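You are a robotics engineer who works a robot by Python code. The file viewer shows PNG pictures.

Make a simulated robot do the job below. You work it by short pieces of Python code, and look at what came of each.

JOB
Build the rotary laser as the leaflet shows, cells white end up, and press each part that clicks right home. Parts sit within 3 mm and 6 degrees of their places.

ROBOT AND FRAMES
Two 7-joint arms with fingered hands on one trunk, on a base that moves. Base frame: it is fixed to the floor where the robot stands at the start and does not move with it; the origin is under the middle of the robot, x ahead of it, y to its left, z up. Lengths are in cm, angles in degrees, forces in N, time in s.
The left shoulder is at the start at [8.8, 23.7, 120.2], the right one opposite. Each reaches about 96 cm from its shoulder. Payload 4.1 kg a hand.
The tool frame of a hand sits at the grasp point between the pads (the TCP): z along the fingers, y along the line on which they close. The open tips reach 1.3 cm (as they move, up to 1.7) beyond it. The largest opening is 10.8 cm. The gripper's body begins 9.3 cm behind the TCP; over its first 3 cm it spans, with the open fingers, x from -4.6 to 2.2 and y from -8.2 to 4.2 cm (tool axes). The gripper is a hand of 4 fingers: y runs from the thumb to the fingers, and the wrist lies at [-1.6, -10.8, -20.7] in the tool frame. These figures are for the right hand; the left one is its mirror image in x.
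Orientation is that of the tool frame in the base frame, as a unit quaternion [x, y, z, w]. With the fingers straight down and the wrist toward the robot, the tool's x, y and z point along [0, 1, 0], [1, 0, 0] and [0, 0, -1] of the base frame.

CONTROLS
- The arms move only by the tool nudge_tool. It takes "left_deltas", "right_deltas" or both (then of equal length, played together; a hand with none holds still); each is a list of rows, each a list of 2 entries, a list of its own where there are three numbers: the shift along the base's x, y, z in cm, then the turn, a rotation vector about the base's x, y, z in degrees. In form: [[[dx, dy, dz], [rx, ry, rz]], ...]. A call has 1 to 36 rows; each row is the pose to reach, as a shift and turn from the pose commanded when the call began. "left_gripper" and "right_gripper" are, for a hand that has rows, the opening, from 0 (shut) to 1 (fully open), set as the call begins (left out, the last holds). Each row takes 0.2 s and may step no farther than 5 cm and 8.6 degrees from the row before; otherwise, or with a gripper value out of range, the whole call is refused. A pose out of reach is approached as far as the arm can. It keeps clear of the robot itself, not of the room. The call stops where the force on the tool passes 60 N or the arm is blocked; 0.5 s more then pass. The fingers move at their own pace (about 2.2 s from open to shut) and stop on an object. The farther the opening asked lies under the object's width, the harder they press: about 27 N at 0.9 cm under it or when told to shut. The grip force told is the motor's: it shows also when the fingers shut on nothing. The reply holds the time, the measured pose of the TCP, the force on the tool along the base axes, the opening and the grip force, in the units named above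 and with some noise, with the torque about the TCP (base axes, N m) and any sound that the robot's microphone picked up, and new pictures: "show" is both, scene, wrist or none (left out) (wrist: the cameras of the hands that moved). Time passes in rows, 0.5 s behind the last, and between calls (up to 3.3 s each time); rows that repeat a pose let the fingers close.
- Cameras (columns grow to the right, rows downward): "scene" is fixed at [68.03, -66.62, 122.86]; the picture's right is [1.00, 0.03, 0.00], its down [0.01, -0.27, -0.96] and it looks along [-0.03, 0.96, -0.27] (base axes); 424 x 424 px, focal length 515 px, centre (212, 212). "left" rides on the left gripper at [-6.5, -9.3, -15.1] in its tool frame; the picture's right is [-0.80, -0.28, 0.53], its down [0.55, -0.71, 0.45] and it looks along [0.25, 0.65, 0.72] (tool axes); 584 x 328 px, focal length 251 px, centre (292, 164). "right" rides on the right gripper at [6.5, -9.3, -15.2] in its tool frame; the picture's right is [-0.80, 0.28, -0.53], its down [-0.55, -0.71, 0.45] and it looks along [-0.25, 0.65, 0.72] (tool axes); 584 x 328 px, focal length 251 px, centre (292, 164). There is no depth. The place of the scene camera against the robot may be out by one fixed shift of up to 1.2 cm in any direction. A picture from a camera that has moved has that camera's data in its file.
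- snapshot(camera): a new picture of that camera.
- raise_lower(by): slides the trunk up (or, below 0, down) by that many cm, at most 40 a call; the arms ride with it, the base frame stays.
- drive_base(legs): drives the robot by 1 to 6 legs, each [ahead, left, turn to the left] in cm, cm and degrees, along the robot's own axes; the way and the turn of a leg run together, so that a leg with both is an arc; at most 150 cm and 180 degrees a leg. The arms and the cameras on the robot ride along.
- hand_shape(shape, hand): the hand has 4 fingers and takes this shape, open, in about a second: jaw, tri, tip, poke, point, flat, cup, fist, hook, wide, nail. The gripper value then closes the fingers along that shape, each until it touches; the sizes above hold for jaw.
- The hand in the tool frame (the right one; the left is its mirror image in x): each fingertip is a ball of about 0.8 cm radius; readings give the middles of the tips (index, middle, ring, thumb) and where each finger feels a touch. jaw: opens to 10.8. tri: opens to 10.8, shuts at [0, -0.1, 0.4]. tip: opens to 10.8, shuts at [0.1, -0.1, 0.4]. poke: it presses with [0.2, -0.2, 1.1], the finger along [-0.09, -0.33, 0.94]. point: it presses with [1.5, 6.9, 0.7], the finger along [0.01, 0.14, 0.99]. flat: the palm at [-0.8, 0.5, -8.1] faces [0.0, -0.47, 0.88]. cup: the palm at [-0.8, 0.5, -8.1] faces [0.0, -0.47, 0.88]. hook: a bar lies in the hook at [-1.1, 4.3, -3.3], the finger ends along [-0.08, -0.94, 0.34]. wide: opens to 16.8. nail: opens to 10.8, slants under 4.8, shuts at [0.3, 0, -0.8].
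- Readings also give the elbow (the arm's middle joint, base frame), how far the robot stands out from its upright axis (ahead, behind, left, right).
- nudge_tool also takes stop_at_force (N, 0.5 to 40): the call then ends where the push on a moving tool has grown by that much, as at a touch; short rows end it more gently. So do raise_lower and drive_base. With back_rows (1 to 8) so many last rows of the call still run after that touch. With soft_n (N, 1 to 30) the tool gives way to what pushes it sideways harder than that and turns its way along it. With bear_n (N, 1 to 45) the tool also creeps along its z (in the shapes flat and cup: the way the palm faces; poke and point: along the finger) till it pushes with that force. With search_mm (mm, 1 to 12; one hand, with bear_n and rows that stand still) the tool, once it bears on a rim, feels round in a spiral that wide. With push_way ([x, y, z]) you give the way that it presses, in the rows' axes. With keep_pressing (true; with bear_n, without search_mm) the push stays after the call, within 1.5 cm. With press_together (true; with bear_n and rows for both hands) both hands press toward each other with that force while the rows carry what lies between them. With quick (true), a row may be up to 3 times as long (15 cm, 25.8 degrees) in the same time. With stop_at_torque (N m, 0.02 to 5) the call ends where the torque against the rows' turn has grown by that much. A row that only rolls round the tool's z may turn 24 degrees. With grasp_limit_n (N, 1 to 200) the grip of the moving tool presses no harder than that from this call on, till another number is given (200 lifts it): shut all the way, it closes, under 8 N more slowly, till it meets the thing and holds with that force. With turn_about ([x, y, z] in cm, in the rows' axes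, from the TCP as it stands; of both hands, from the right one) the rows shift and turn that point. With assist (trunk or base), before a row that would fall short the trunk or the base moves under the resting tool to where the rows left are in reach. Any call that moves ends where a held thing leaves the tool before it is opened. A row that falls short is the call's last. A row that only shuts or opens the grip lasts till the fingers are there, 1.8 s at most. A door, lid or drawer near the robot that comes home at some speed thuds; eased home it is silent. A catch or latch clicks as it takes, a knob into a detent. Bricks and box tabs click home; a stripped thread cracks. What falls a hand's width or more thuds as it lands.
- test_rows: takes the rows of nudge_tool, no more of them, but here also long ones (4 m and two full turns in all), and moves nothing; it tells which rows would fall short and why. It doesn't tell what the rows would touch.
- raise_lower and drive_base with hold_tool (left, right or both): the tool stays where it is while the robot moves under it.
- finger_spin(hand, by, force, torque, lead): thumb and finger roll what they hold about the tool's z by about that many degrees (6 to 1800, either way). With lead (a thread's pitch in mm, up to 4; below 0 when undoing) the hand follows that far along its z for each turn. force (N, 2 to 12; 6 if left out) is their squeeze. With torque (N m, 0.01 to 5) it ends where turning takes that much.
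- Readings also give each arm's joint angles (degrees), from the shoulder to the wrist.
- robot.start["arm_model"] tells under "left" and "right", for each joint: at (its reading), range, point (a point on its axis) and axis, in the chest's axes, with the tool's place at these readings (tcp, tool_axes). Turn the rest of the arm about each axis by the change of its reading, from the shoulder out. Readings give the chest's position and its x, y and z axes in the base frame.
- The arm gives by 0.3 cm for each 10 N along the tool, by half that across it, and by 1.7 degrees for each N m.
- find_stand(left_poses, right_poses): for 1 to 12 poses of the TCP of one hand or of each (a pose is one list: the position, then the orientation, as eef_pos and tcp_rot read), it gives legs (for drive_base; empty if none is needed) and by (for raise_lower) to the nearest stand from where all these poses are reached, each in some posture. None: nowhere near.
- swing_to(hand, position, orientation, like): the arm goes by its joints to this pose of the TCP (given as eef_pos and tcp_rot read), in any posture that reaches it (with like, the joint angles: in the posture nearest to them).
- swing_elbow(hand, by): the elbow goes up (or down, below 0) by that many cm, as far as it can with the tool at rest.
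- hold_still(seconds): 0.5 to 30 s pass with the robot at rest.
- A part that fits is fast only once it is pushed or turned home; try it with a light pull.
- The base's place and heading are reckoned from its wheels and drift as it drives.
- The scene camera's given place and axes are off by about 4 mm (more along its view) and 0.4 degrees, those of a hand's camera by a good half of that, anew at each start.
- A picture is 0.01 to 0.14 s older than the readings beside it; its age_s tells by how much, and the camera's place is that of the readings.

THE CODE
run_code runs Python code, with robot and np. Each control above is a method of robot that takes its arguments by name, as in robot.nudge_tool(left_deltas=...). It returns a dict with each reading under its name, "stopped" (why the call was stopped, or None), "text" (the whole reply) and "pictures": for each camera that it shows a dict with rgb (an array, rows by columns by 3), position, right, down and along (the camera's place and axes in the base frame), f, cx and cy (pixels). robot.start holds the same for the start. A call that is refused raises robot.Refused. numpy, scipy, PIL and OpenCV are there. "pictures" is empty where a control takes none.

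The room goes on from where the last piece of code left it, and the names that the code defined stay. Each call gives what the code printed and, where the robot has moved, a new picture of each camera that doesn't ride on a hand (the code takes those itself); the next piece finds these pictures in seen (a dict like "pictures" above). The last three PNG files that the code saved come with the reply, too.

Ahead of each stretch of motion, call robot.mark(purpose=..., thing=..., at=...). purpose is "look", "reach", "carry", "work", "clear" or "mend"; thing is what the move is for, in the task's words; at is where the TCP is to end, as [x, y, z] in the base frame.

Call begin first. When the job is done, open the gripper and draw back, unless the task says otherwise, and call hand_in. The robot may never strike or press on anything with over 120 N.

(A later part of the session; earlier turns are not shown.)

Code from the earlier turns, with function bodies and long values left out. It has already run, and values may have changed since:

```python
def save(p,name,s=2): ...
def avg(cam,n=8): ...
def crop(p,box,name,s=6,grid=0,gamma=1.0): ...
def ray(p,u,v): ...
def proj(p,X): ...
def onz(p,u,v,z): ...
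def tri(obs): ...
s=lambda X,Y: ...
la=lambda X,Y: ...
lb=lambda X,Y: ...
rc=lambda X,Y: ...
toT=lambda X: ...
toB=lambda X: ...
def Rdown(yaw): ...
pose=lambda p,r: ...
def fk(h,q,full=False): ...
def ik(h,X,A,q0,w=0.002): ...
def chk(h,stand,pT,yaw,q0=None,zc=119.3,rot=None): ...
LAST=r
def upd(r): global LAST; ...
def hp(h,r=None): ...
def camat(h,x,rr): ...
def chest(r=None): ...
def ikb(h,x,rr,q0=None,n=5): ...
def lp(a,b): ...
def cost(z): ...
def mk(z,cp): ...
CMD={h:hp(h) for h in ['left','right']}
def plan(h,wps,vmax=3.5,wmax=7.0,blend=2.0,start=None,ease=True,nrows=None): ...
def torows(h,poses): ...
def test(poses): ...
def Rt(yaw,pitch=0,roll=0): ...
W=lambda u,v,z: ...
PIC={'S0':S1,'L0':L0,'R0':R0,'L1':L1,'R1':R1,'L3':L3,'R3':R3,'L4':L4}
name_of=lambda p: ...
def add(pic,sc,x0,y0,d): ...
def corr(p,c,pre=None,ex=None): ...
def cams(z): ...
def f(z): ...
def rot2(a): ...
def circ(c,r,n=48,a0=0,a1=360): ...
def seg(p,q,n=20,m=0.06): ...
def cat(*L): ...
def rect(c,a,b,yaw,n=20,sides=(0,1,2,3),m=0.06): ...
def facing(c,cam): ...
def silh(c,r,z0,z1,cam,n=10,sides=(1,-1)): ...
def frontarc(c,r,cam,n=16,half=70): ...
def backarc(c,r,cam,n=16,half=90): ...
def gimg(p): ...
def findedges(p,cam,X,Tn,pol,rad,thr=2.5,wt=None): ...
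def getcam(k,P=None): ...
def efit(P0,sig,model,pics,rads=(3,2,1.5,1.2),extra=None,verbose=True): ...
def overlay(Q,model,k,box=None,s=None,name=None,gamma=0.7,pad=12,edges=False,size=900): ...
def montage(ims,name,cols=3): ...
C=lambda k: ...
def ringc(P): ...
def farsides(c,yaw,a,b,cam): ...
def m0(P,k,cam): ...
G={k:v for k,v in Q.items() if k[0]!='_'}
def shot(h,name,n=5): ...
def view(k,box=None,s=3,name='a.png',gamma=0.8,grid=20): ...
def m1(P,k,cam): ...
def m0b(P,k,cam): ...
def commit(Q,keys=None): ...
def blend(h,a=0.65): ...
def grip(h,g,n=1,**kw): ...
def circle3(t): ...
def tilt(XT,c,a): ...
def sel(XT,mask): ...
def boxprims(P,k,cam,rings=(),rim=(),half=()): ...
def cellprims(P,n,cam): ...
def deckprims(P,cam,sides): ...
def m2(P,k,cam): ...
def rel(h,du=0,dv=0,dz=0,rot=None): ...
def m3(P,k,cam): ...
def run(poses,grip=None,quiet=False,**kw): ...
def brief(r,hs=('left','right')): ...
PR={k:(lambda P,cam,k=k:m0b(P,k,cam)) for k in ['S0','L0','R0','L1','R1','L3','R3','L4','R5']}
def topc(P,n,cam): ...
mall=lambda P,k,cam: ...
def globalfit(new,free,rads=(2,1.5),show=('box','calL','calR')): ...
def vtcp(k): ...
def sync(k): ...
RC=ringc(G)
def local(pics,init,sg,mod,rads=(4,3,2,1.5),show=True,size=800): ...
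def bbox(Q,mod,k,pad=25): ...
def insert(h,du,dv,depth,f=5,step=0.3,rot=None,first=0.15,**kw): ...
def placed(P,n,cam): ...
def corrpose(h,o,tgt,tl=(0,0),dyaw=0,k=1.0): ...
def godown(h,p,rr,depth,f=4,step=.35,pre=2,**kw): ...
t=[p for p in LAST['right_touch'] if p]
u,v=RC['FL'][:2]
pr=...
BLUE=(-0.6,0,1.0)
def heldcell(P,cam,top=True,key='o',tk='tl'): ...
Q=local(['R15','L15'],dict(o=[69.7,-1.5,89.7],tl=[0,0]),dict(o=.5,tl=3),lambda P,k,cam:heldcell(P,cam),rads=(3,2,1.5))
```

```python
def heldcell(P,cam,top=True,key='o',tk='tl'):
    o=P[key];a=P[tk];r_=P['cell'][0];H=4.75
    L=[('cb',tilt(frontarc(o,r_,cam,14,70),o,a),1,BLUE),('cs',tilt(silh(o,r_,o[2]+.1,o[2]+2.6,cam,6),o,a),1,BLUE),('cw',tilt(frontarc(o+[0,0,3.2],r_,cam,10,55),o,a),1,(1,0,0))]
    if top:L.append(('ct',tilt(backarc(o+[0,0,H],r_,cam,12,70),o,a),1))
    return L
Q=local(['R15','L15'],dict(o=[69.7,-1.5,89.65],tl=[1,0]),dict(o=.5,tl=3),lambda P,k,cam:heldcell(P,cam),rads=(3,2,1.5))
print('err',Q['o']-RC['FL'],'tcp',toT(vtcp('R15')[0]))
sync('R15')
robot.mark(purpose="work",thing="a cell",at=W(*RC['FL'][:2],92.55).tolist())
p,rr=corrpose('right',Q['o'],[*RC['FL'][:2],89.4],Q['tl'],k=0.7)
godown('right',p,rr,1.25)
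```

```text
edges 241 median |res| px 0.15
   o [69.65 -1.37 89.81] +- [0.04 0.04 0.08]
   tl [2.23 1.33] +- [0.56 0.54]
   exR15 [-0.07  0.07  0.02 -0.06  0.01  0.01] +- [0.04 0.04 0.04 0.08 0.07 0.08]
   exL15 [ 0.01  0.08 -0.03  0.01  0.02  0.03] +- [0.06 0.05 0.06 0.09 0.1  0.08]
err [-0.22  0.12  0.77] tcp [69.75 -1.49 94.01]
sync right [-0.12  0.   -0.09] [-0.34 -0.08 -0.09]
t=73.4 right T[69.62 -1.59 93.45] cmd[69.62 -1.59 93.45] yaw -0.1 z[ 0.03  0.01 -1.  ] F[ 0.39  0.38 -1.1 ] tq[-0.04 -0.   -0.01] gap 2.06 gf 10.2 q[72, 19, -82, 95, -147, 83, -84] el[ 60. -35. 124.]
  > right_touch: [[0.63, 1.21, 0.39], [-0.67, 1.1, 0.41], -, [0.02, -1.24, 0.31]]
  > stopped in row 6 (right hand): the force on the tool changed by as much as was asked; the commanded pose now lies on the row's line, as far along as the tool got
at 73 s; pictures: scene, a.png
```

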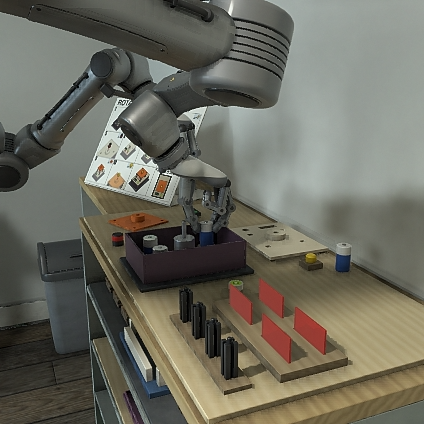

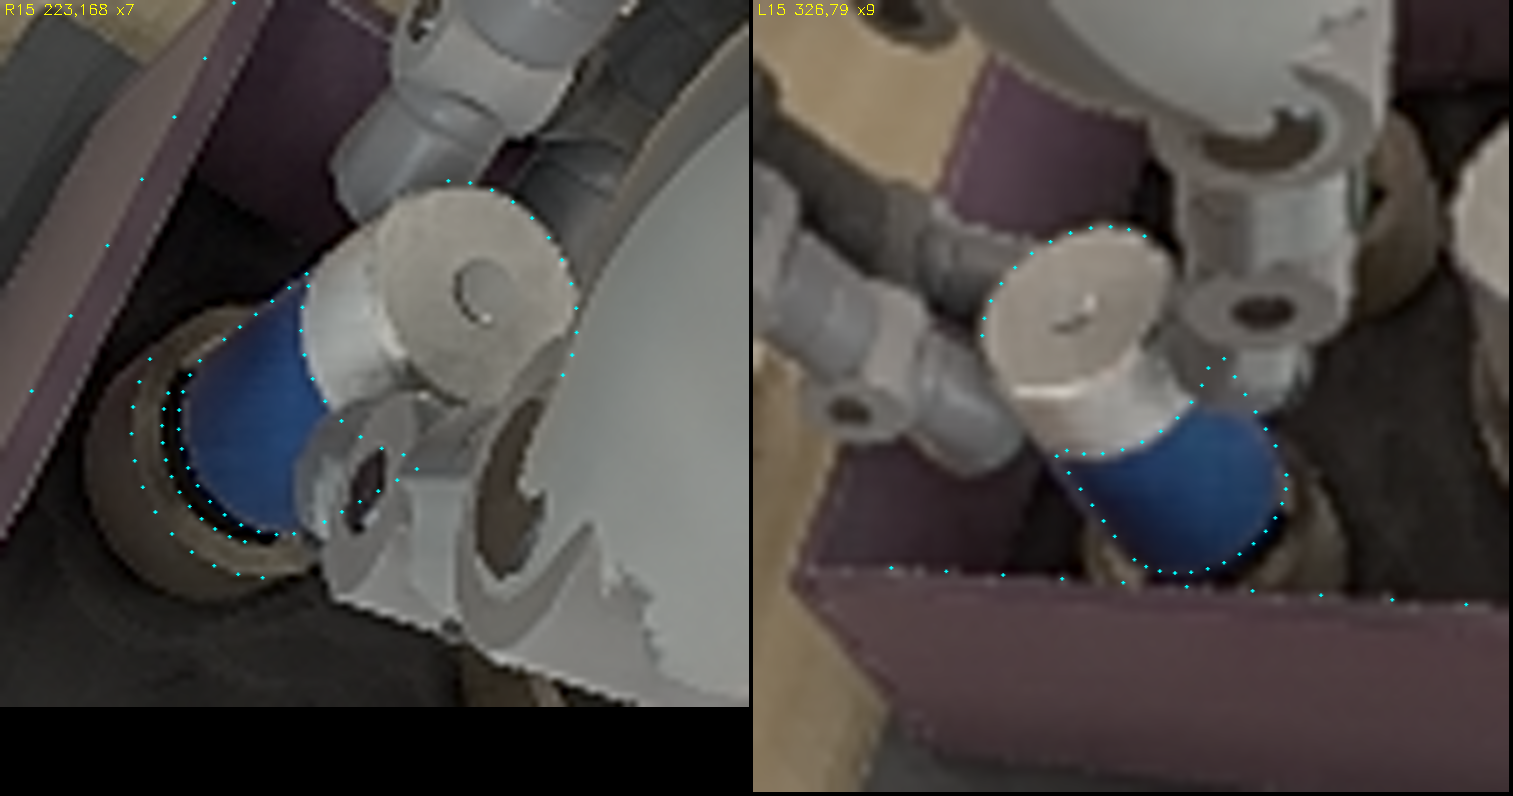

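```python
shot('right','R16');shot('left','L16');PR['R16']=PR['R15'];PR['L16']=PR['L15']
Q=local(['R16','L16'],dict(o=[69.85,-1.5,89.07],tl=[0,0]),dict(o=[.5,.5,.03],tl=3),lambda P,k,cam:heldcell(P,cam),rads=(3,2,1.5))
print('err',Q['o']-RC['FL'],'tcp',toT(vtcp('R16')[0]))
montage([crop(PIC['R16'],(225,195,295,265),'b.png',10,gamma=.6),crop(PIC['L16'],(345,100,405,160),'b.png',11,gamma=.6)],'b.png')
```

```text
edges 234 median |res| px 0.13
   o [69.91 -1.54 89.07] +- [0.03 0.03 0.03]
   tl [-0.47  0.46] +- [0.48 0.52]
   exR16 [ 0.03 -0.    0.04 -0.02  0.   -0.02] +- [0.03 0.04 0.04 0.08 0.07 0.09]
   exL16 [ 0.03  0.07 -0.01 -0.01  0.03  0.02] +- [0.06 0.05 0.06 0.09 0.1  0.08]
err [ 0.04 -0.05  0.03] tcp [69.8  -1.73 93.26]
at 73 s; pictures: a.png, b.png
```

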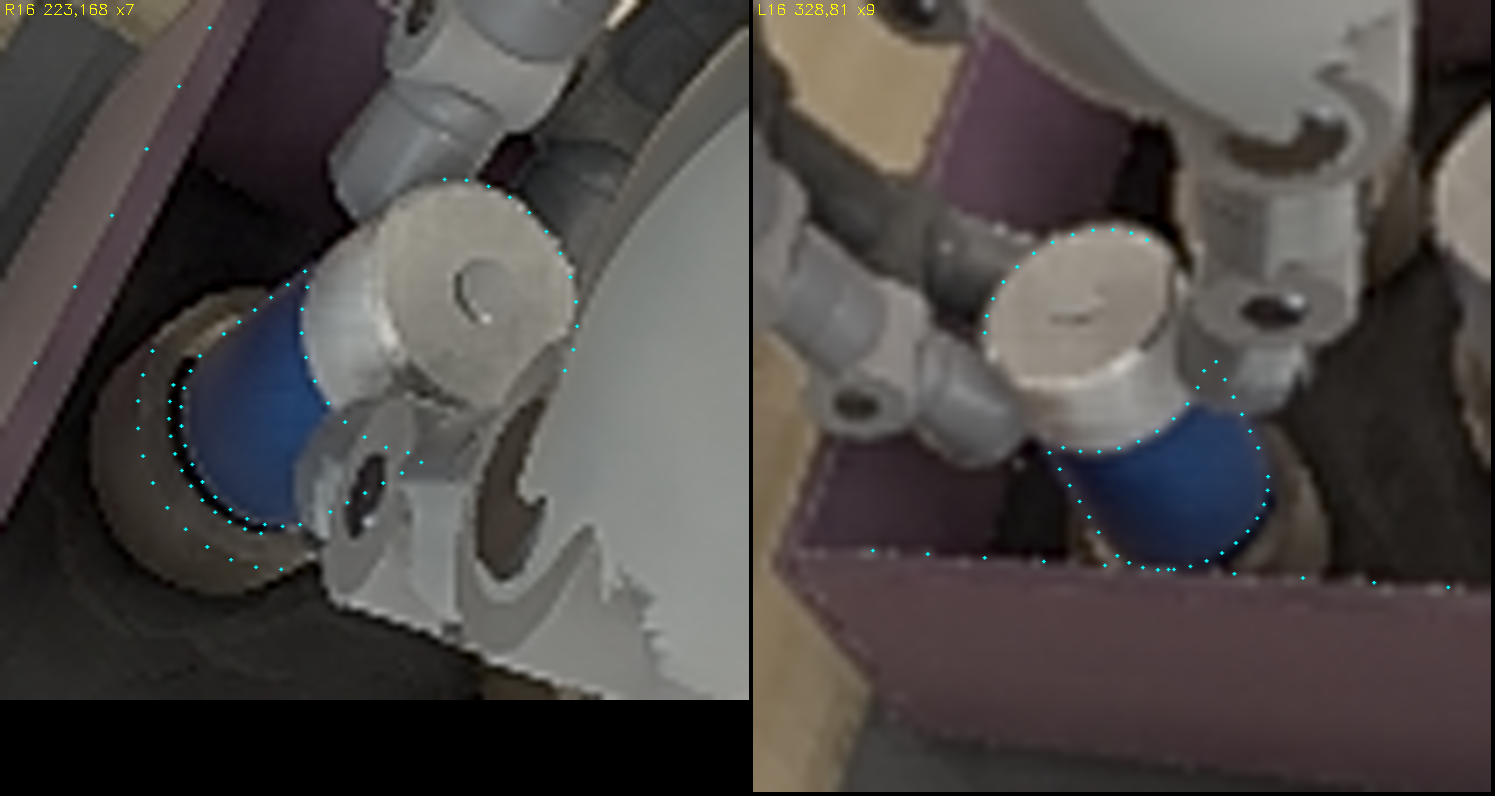

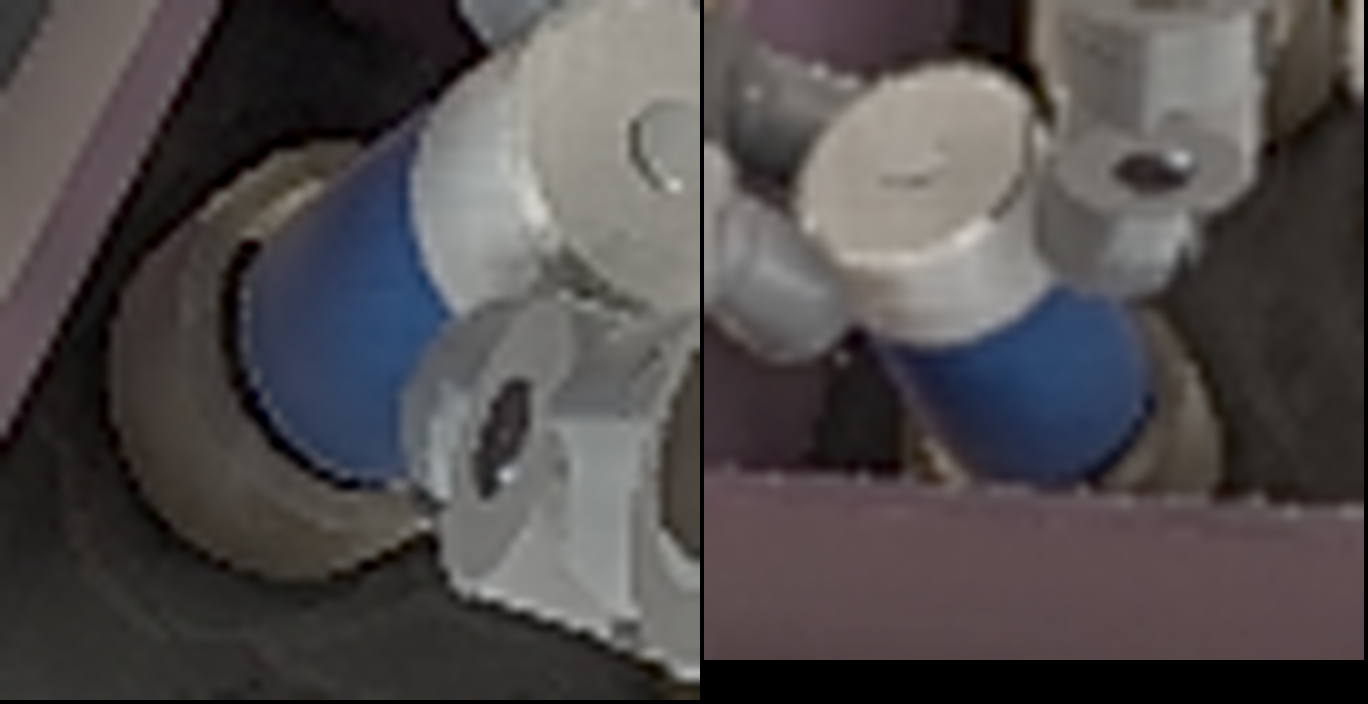

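```python
insert('right',-.05,.08,0.95,f=4,step=.25,first=-0.03)
```

```text
t=75.1 right T[69.58 -1.6  92.87] cmd[69.58 -1.6  92.87] yaw -0.1 z[ 0.03  0.01 -1.  ] F[-1.9   0.41  0.7 ] tq[-0.   -0.01 -0.05] gap 2.04 gf 10.2 q[72, 19, -83, 95, -147, 82, -83] el[ 60. -35. 124.]
  > right_touch: [[0.71, 1.1, 0.41], [-0.59, 1.12, 0.41], -, [0.05, -1.19, 0.27]]
  > stopped in row 5 (right hand): the force on the tool changed by as much as was asked; the commanded pose now lies on the row's line, as far along as the tool got
at 75 s; pictures: scene
```

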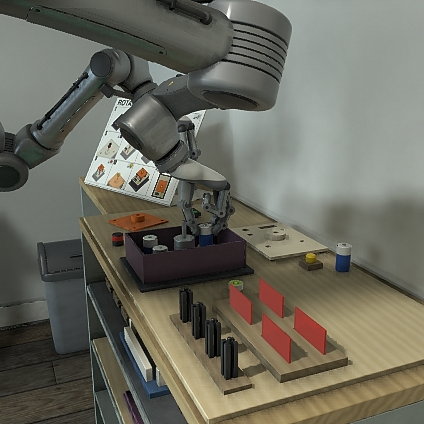

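```python
shot('right','R17');shot('left','L17');PR['R17']=PR['R15'];PR['L17']=PR['L15']
Q=local(['R17','L17'],dict(o=[69.85,-1.5,88.5],tl=[0,0]),dict(o=[.5,.5,.3],tl=3),lambda P,k,cam:heldcell(P,cam)[2:],rads=(3,2,1.5))
print('err',Q['o']-RC['FL'],'tcp',toT(vtcp('R17')[0]))
montage([crop(PIC['R17'],(215,150,315,265),'b.png',7,gamma=.6),crop(PIC['L17'],(315,80,415,165),'b.png',8,gamma=.6)],'b.png')
```

```text
edges 175 median |res| px 0.15
   o [69.78 -1.42 88.54] +- [0.19 0.17 0.09]
   tl [-1.13  0.28] +- [2.54 2.5 ]
   exR17 [-0.01 -0.01  0.06 -0.06 -0.02 -0.04] +- [0.03 0.04 0.06 0.08 0.07 0.09]
   exL17 [ 0.05  0.07 -0.03 -0.01  0.07 -0.02] +- [0.06 0.05 0.06 0.09 0.1  0.09]
err [-0.08  0.07 -0.5 ] tcp [69.74 -1.64 92.68]
at 75 s; pictures: a.png, b.png
```

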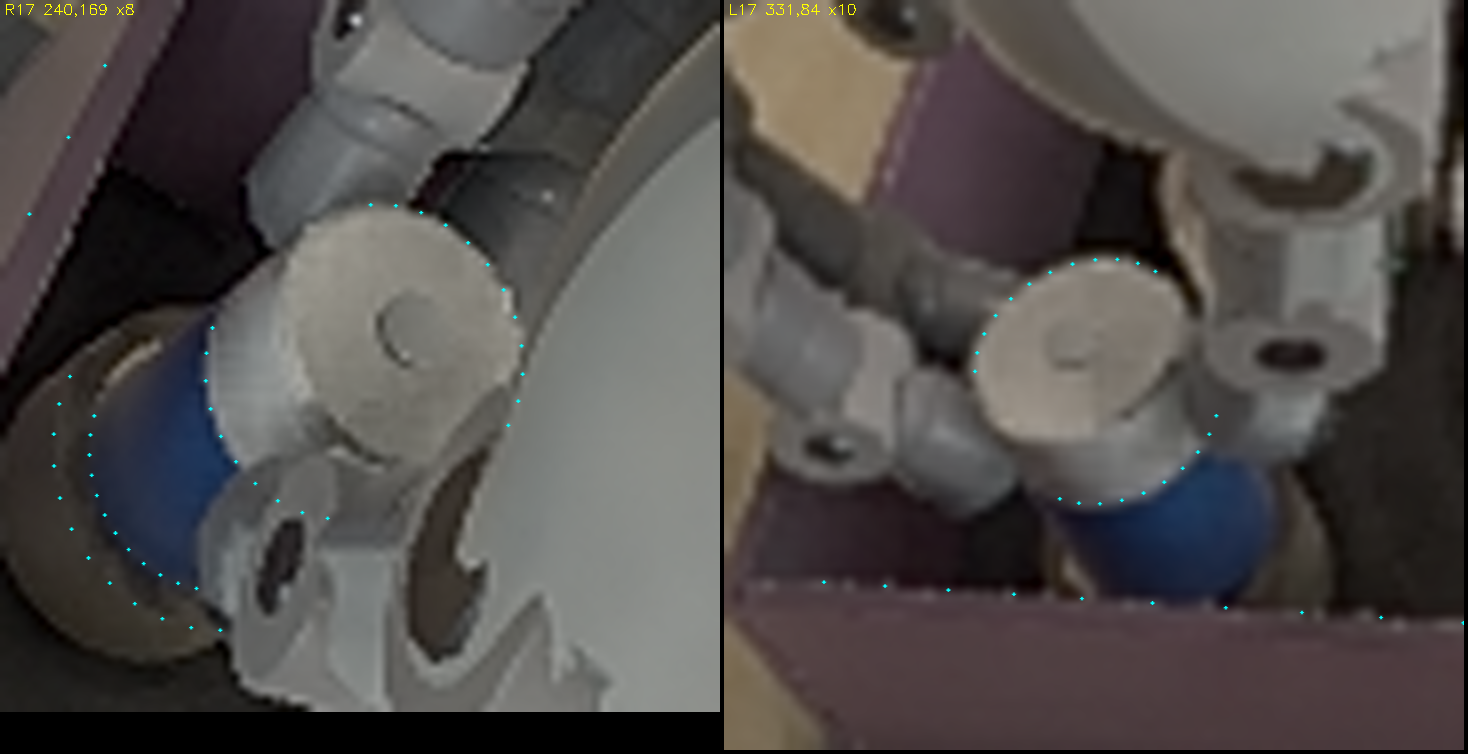

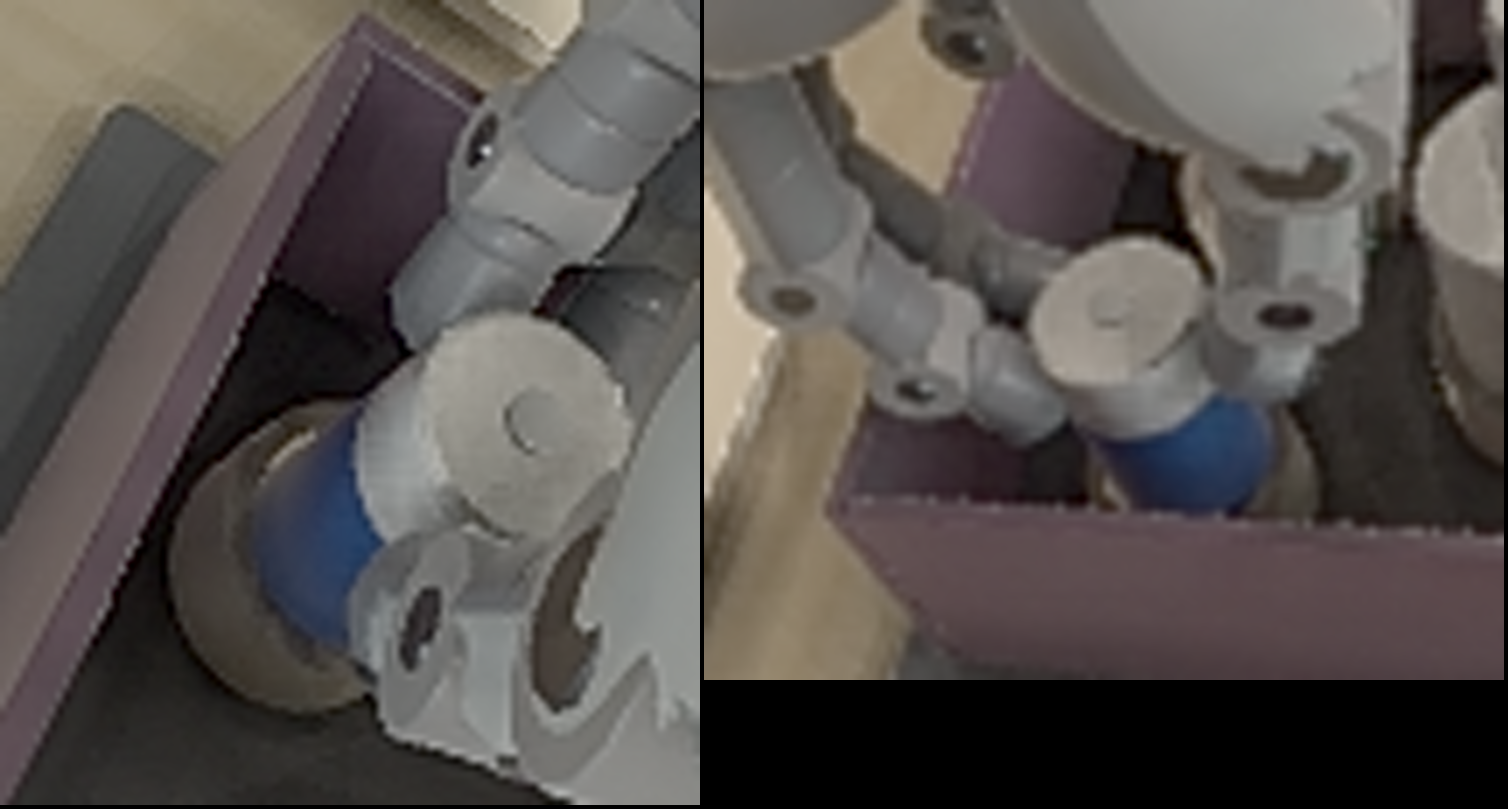

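```python
X,e=tri([(C('R17'),215+483/7,150+140/7),(C('L17'),315+(918-704)/8,80+391/8)]);x,rr=vtcp('R17');print(toT(X),rr.inv().apply(X-x),e)
print(LAST['right_fingertips'])
```

```text
[72.19  0.39 93.71] [ 2.03  2.47 -0.95] [array([-0.1,  0.1]), array([-0.1, -0.1])]
[[0.85, 1.52, 0.41], [-0.97, 1.57, 0.36], [-2.69, -0.44, -7.05], [-0.09, -1.87, 0.34]]
at 75 s; pictures: none, as the robot has not moved
```

```python
insert('right',-.04,0,0.75,f=7,step=.25,first=0.1)
robot.mark(purpose="clear",thing="a cell",at=W(69.7,-1.6,96).tolist())
grip('right',0.26,n=2)
robot.mark(purpose="reach",thing="a cell",at=W(*G['cC'],91.25).tolist())
c0=toT(CMD['right'][0])
pr=plan('right',[(W(c0[0],c0[1],97.5),Rt(0),2.5),(W(G['cC'][0]-.4,G['cC'][1]+.3,98),Rt(0)),(W(G['cC'][0]-.15,G['cC'][1],93.8),Rt(0),1.6)],vmax=4.4,blend=2.2)
run({'right':pr[:3]},quiet=True) if False else None
test({'right':pr})
```

```text
t=76.6 right T[69.53 -1.58 92.51] cmd[69.53 -1.58 92.51] yaw -0.2 z[ 0.04  0.01 -1.  ] F[-2.17 -0.46  0.3 ] tq[ 0.02 -0.14 -0.03] gap 1.93 gf 9.6 q[72, 18, -84, 95, -148, 83, -82] el[ 60. -35. 124.]
  > right_touch: [[0.66, 0.99, 0.36], [-0.59, 1.09, 0.41], -, [0.03, -1.25, 0.26]]
  > stopped in row 4 (right hand): the force on the tool changed by as much as was asked; the commanded pose now lies on the row's line, as far along as the tool got
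t=78.3 right T[69.34 -1.6  92.53] cmd[69.53 -1.58 92.51] yaw -0.2 z[ 0.03  0.01 -1.  ] F[-6.48 -0.29  1.4 ] tq[-0.01 -0.09 -0.05] gap 2.74 gf 0.1 q[72, 18, -83, 95, -148, 82, -83] el[ 60. -35. 124.]
  > right_mean force: [-3.81, -1.81, 1.99]
  > right_touch: [-, [-0.95, 4.17, -0.36], -, -]
13 rows: every row is in reach
right fingertips at the last pose, as now bent (base frame): [[90.9, 22.7, 93.3], [91.4, 21.0, 93.4], [90.1, 18.5, 100.8], [87.3, 20.0, 93.4]]
at 78 s; pictures: scene
```

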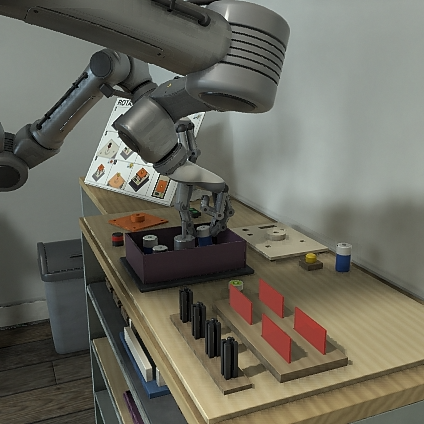

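```python
pr=[rel('right',-.1,0,.8)]+pr[1:]
run({'right':pr})
shot('right','R18');shot('left','L18');view('R18');view('L18',name='b.png')
```

```text
t=81.4 right T[ 90.16 -17.01  93.54] cmd[ 90.2  -17.07  93.8 ] yaw -0.0 z[ 0.01  0.   -1.  ] F[-8.82  0.1   3.7 ] tq[-0.01 -0.5  -0.08] gap 2.73 gf 0.0 q[72, 31, -79, 65, -132, 53, -116] el[ 60. -43. 126.]
  > right_touch: [-, [-0.83, 5.83, -3.47], -, -]
at 81 s; pictures: scene, a.png, b.png
```

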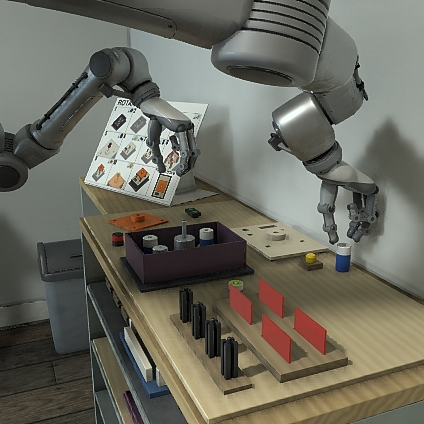

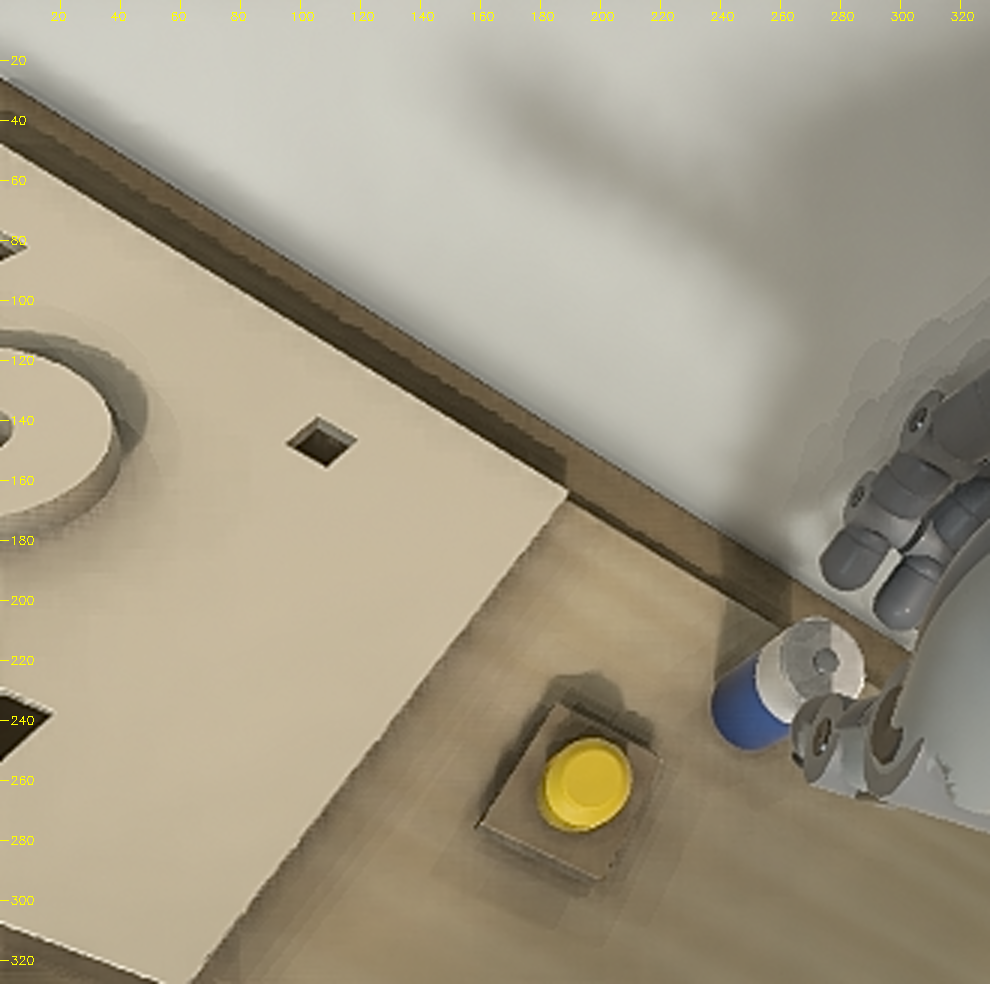

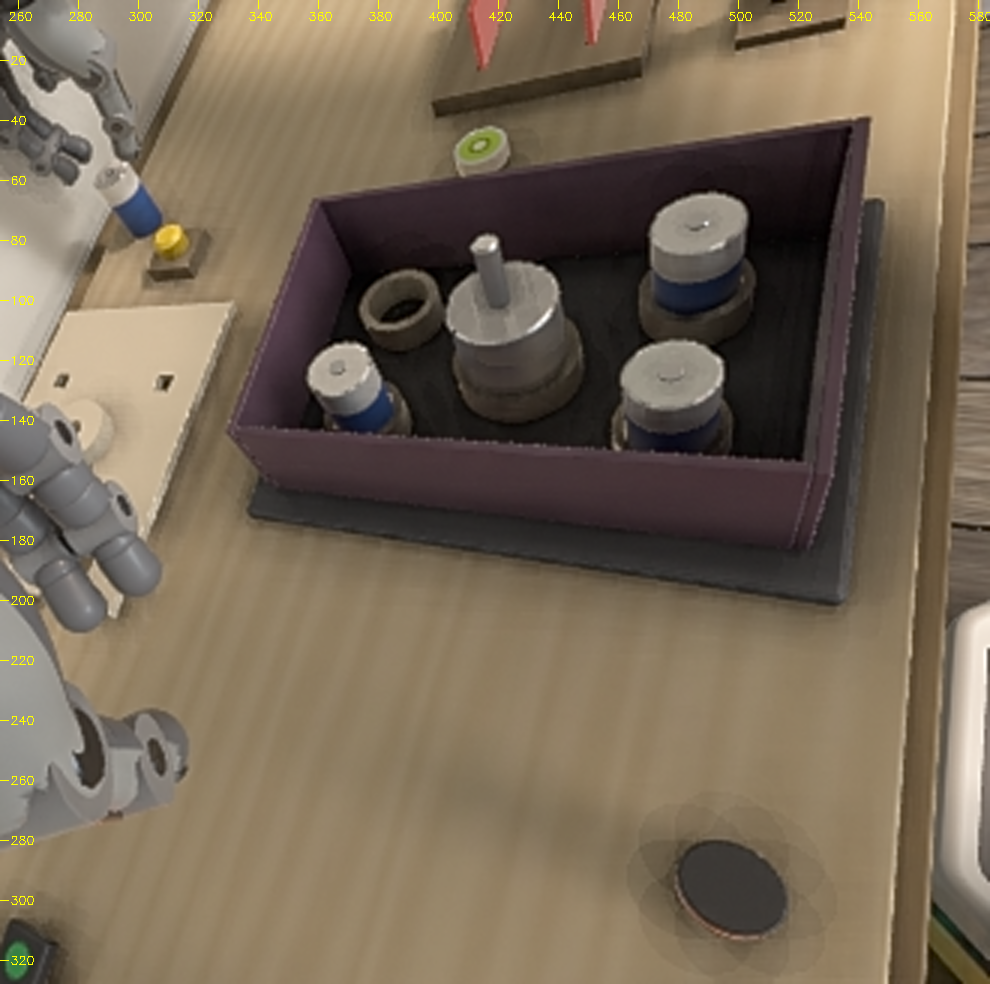

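```python
robot.mark(purpose="mend",thing="the last cell",at=W(*G['cC'],93.8).tolist())
pr=plan('right',[(W(88.9,-17.07,94.2),Rt(-8),1.2),(W(89.4,-17.07,94.3),Rt(-35)),(W(90.25,-17.07,93.8),Rt(-48),0.6)],vmax=2,blend=1.2)
test({'right':pr})
run({'right':pr},grip={'right':0.31})
shot('right','R19');view('R19')
```

```text
9 rows: every row is in reach
right fingertips at the last pose, as now bent (base frame): [[91.7, 21.1, 93.3], [90.9, 19.4, 93.3], [87.7, 18.9, 99.7], [87.3, 22.0, 93.4]]
t=83.6 right T[ 90.34 -17.09  93.72] cmd[ 90.25 -17.07  93.8 ] yaw -48.1 z[ 0. -0. -1.] F[-0.17  0.84  0.2 ] tq[0.01 0.02 0.  ] gap 3.37 gf 0.0 q[74, 17, -75, 49, -137, 82, -80] el[ 61. -34. 126.]
at 84 s; pictures: scene, a.png
```

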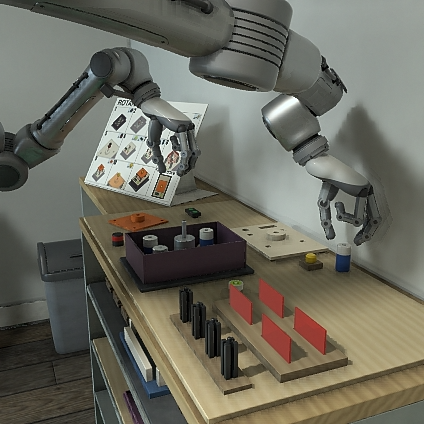

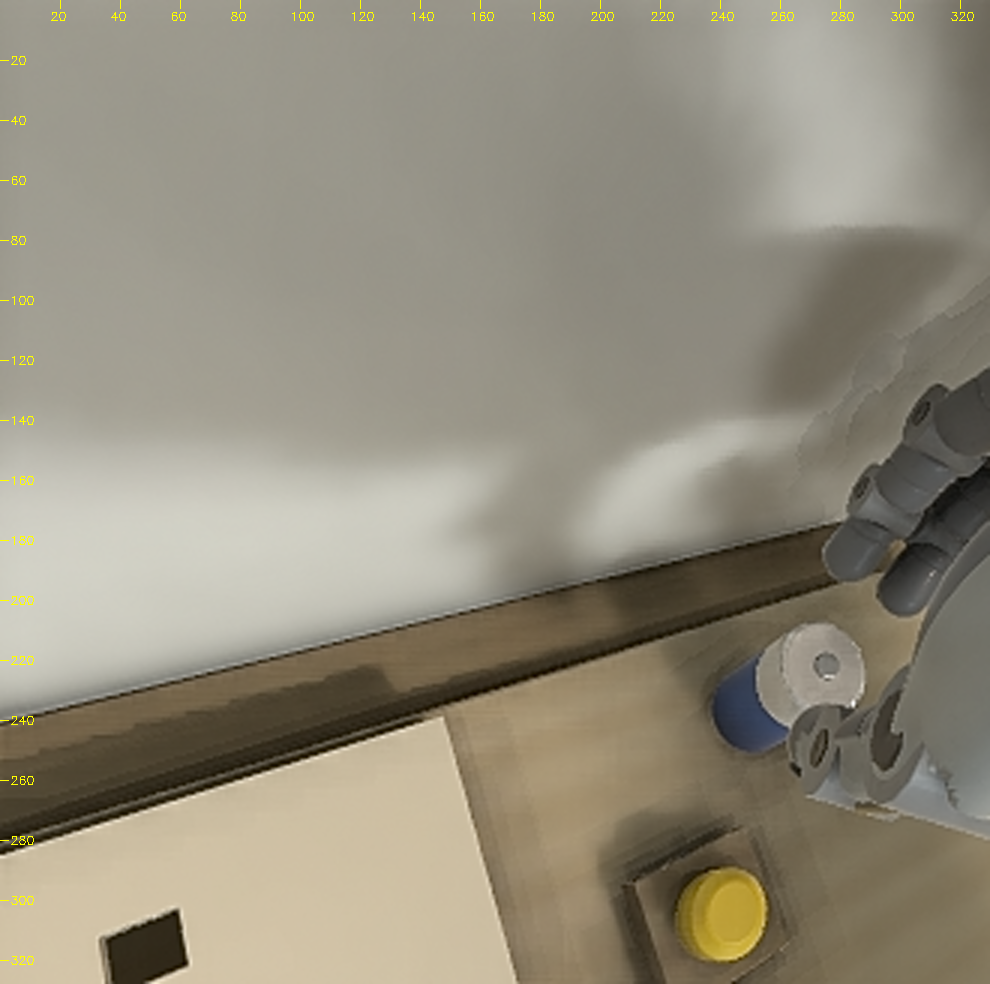

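```python
PR['R19']=lambda P,cam:topc(P,'C',cam)+[('deck',rect([*P['deck'][:2],P['ddim'][2]],P['ddim'][1],P['ddim'][0],P['deck'][2],30,(0,3)),1)]
Q=local(['R19'],{},{},lambda P,k,cam:[],show=False)
sync('R19')
robot.mark(purpose="reach",thing="the last cell",at=W(*G['cC'],91.2).tolist())
run({'right':plan('right',[(W(*G['cC'],91.2),Rt(-48))],vmax=1.2)},stop_at_force=5)
assert not LAST['stopped']
grip('right',0.1,n=2,grasp_limit_n=10)
t=[p for p in LAST['right_touch'] if p];print(circle3(t) if len(t)==3 else t)
u,v=RC['FR'][:2]
pr=plan('right',[(W(89.6,-17,96),Rt(-48),2.5),(W(86,-15.5,99.3),Rt(-35)),(W(u+1,v-.5,99.5),Rt(50)),(W(u,v,99),Rt(55)),(W(u,v,94.0),Rt(55),1.8)],vmax=4.6,wmax=8.3,blend=2.2)
test({'right':pr})
```

```text
edges 43 median |res| px 0.09
   exR19 [-0.03  0.06 -0.13 -0.07 -0.02  0.03] +- [0.04 0.04 0.04 0.1  0.11 0.09]
sync right [ 0.12 -0.03 -0.22] [-0.3   0.03 -0.24]
t=85.2 right T[ 90.38 -17.07  91.35] cmd[ 90.35 -17.07  91.2 ] yaw -48.1 z[ 0.  0. -1.] F[-0.28  0.35  0.4 ] tq[-0.03  0.07  0.  ] gap 3.37 gf 0.0 q[73, 16, -76, 46, -138, 80, -80] el[ 61. -33. 125.]
t=86.7 right T[ 90.4  -17.08  91.35] cmd[ 90.35 -17.07  91.2 ] yaw -48.1 z[ 0.  0. -1.] F[ 0.79  1.29 -0.4 ] tq[-0.05  0.   -0.01] gap 1.94 gf 10.0 q[73, 16, -76, 46, -138, 80, -80] el[ 61. -33. 125.]
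  > right_mean force: [-0.24, 0.2, -0.06]
  > right_touch: [[0.65, 1.19, 0.45], [-0.84, 1.27, 0.35], -, [-0.08, -1.09, 0.34]]
(array([-0.15,  0.19]), np.float64(1.2815133396434943))
20 rows: every row is in reach
right fingertips at the last pose, as now bent (base frame): [[66.2, 23.3, 93.7], [68.1, 23.2, 93.6], [69.4, 20.4, 100.8], [66.5, 19.9, 93.8]]
at 87 s; pictures: scene
```

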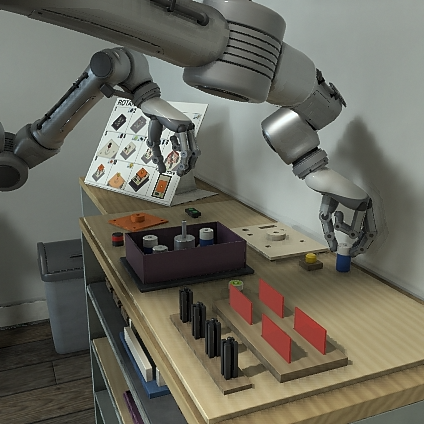

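```python
robot.mark(purpose="carry",thing="the last cell",at=W(u,v,92.2).tolist())
run({'right':pr})
shot('right','R20');shot('left','L20');view('R20');view('L20',name='b.png')
```

```text
t=91.2 right T[69.74 -7.49 94.03] cmd[69.87 -7.5  94.  ] yaw 55.2 z[-0.01 -0.   -1.  ] F[ 0.3   0.19 -0.8 ] tq[0.04 0.01 0.02] gap 1.98 gf 10.1 q[73, 38, -89, 95, -120, 36, -150] el[ 59. -47. 129.]
  > right_touch: [[0.63, 1.07, 0.36], [-0.87, 1.36, 0.44], -, [-0.09, -1.12, 0.27]]
at 91 s; pictures: scene, a.png, b.png
```

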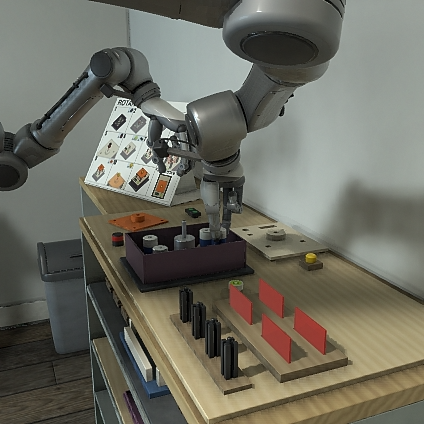

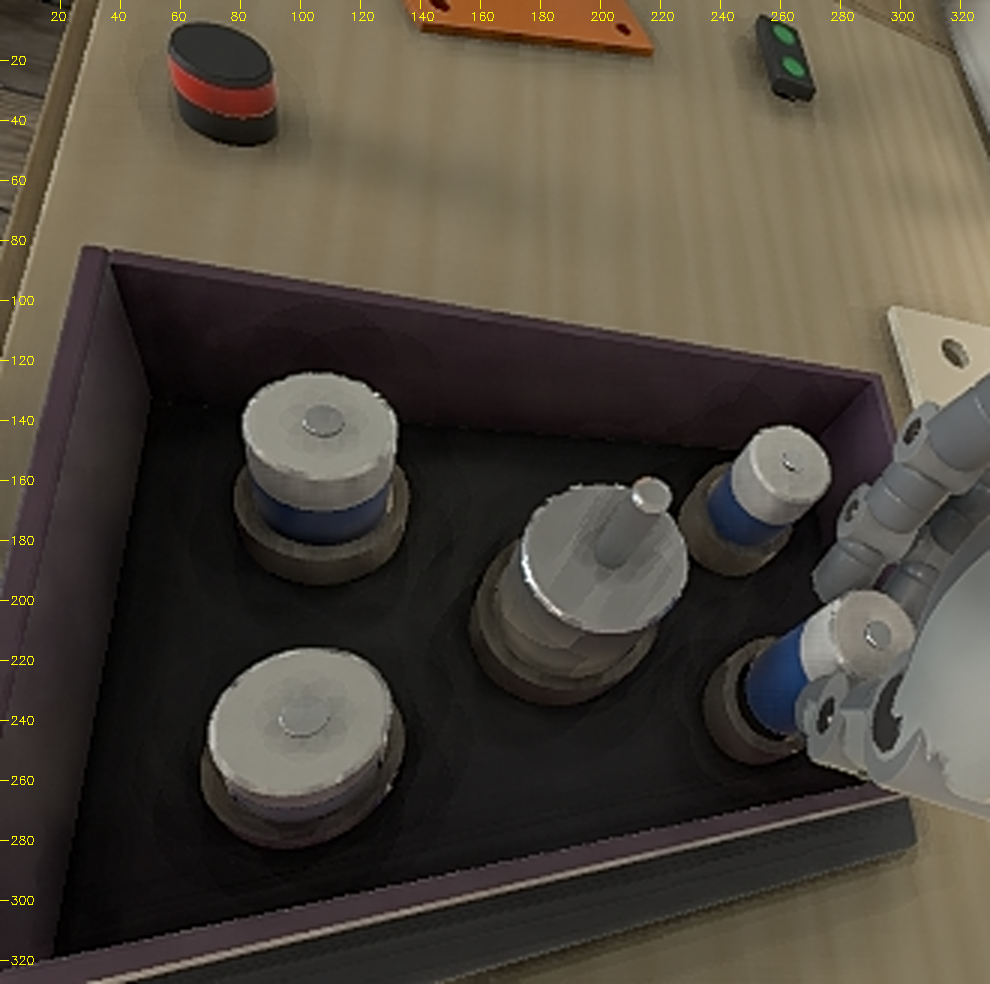

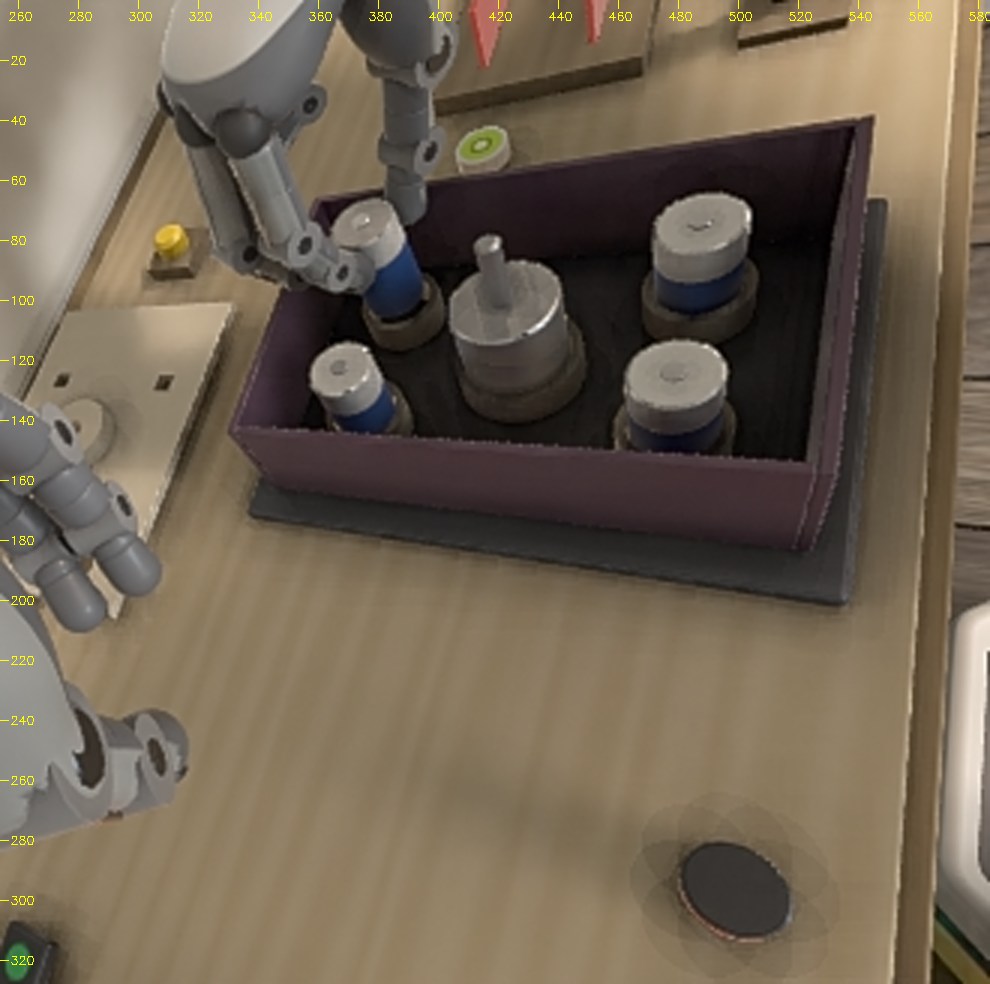

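```python
def placed(P,n,cam):
    c=ringc(P)[n];return [('ptop',backarc([c[0],c[1],P.get('z'+n,92.28)],P['cell'][0],cam,12,80),1)]
PR['R20']=lambda P,cam:boxprims(P,'R20',cam,[],(1,),['FR','C','NL','FL'])+sum([placed(P,n,cam) for n in ['NL','NR','FL']],[])
PR['L20']=lambda P,cam:boxprims(P,'L20',cam,[],(3,),['NR','C','FR'])+sum([placed(P,n,cam) for n in ['NL','NR','FL']],[])+[('rim',rect([*P['box'][:2],P['bdim'][2]],P['bdim'][0]-.8,P['bdim'][1]-.8,P['box'][2],20,(1,)),0)]
Q=local(['R20','L20'],dict(o=[69.8,-7.4,89.6],tl=[0,0],zNL=92.28,zNR=92.28,zFL=92.28),dict(o=.5,tl=3,zNL=.3,zNR=.3,zFL=.3),lambda P,k,cam:heldcell(P,cam),rads=(3,2,1.5))
print('err',Q['o']-RC['FR'],'tcp',toT(vtcp('R20')[0]))
```

```text
edges 330 median |res| px 0.23
   o [69.81 -7.47 89.46] +- [0.03 0.03 0.03]
   tl [2.62 0.82] +- [0.5  0.63]
   zNL 92.31 +- 0.04
   zNR 92.33 +- 0.03
   zFL 92.36 +- 0.04
   exR20 [-0.   -0.03  0.11  0.02  0.02 -0.03] +- [0.04 0.04 0.03 0.09 0.1  0.08]
   exL20 [ 0.03  0.06 -0.07  0.03  0.06 -0.03] +- [0.06 0.05 0.05 0.08 0.09 0.08]
err [-0.06  0.03  0.42] tcp [69.92 -7.52 93.99]
at 91 s; pictures: a.png
```

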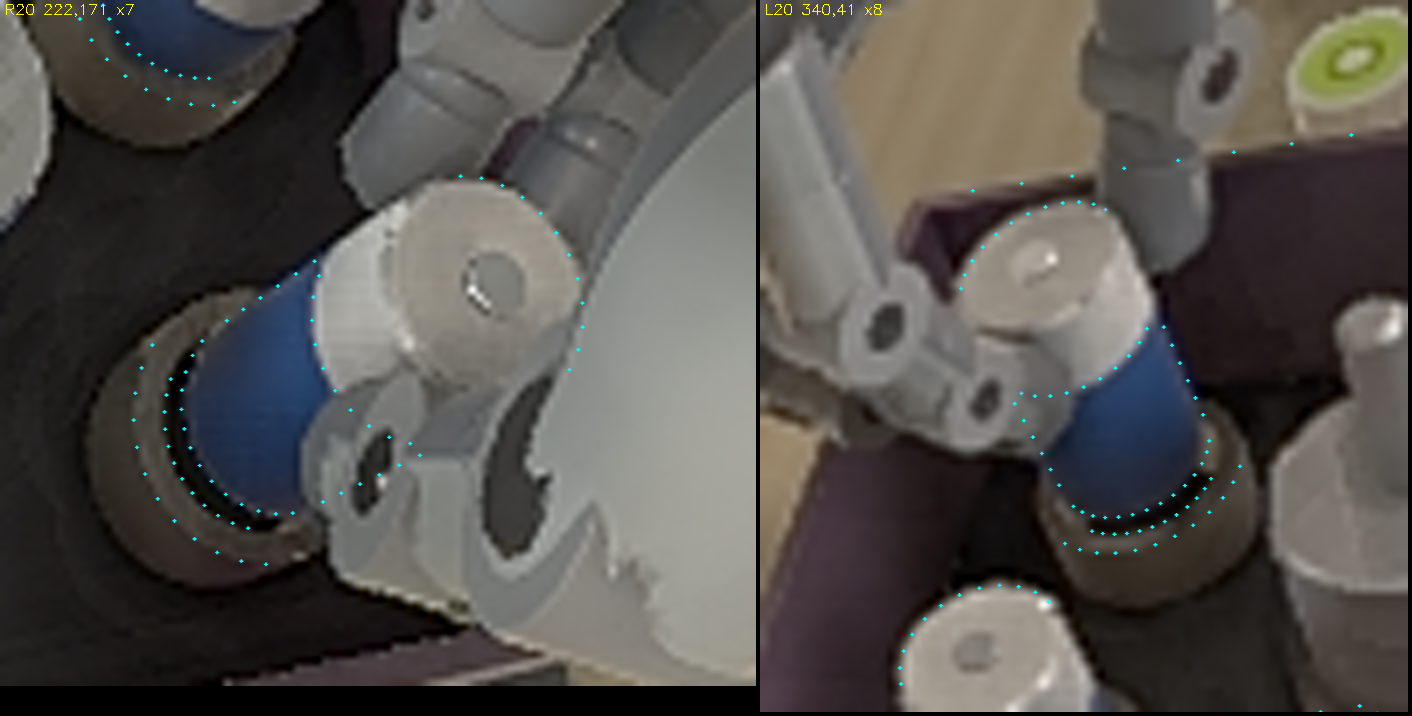

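```python
sync('R20')
robot.mark(purpose="work",thing="the last cell",at=W(*RC['FR'][:2],92.3).tolist())
p,rr=corrpose('right',Q['o'],[*RC['FR'][:2],89.3],Q['tl'],k=0.6)
godown('right',p,rr,1.55,f=4)
```

```text
sync right [ 0.05 -0.02 -0.01] [-0.11  0.19  0.13]
t=92.7 right T[69.72 -7.53 93.65] cmd[69.72 -7.53 93.65] yaw 55.1 z[ 0.02  0.01 -1.  ] F[-0.79 -1.29 -0.2 ] tq[0.02 0.02 0.  ] gap 2.02 gf 9.6 q[72, 38, -88, 96, -124, 36, -148] el[ 59. -48. 128.]
  > right_touch: [[0.61, 1.06, 0.38], [-0.77, 1.18, 0.34], -, [-0.07, -1.24, 0.3]]
  > stopped in row 5 (right hand): the force on the tool changed by as much as was asked; the commanded pose now lies on the row's line, as far along as the tool got
at 93 s; pictures: scene
```

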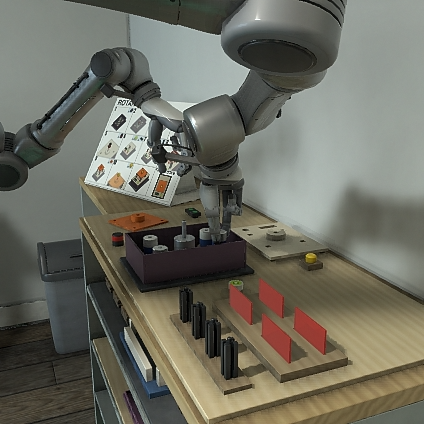

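```python
shot('right','R21');shot('left','L21');PR['R21']=PR['R20'];PR['L21']=PR['L20']
Q=local(['R21','L21'],dict(o=[69.85,-7.5,89.07],tl=[0,0],zNL=92.31,zNR=92.33,zFL=92.36),dict(o=[.5,.5,.03],tl=3),lambda P,k,cam:heldcell(P,cam),rads=(3,2,1.5))
print('err',Q['o']-RC['FR'],'tcp',toT(vtcp('R21')[0]))
montage([crop(PIC['R21'],(225,195,295,265),'b.png',10,gamma=.6),crop(PIC['L21'],(360,70,415,125),'b.png',12,gamma=.6)],'b.png')
```

```text
edges 320 median |res| px 0.25
   o [69.91 -7.56 89.08] +- [0.03 0.03 0.02]
   tl [1.12 0.62] +- [0.47 0.56]
   exR21 [-0.   -0.03 -0.    0.01  0.02 -0.04] +- [0.04 0.04 0.03 0.09 0.1  0.07]
   exL21 [ 0.04  0.05 -0.06  0.01  0.05 -0.03] +- [0.06 0.05 0.05 0.08 0.09 0.08]
err [ 0.04 -0.06  0.04] tcp [69.93 -7.62 93.56]
at 93 s; pictures: a.png, b.png
```

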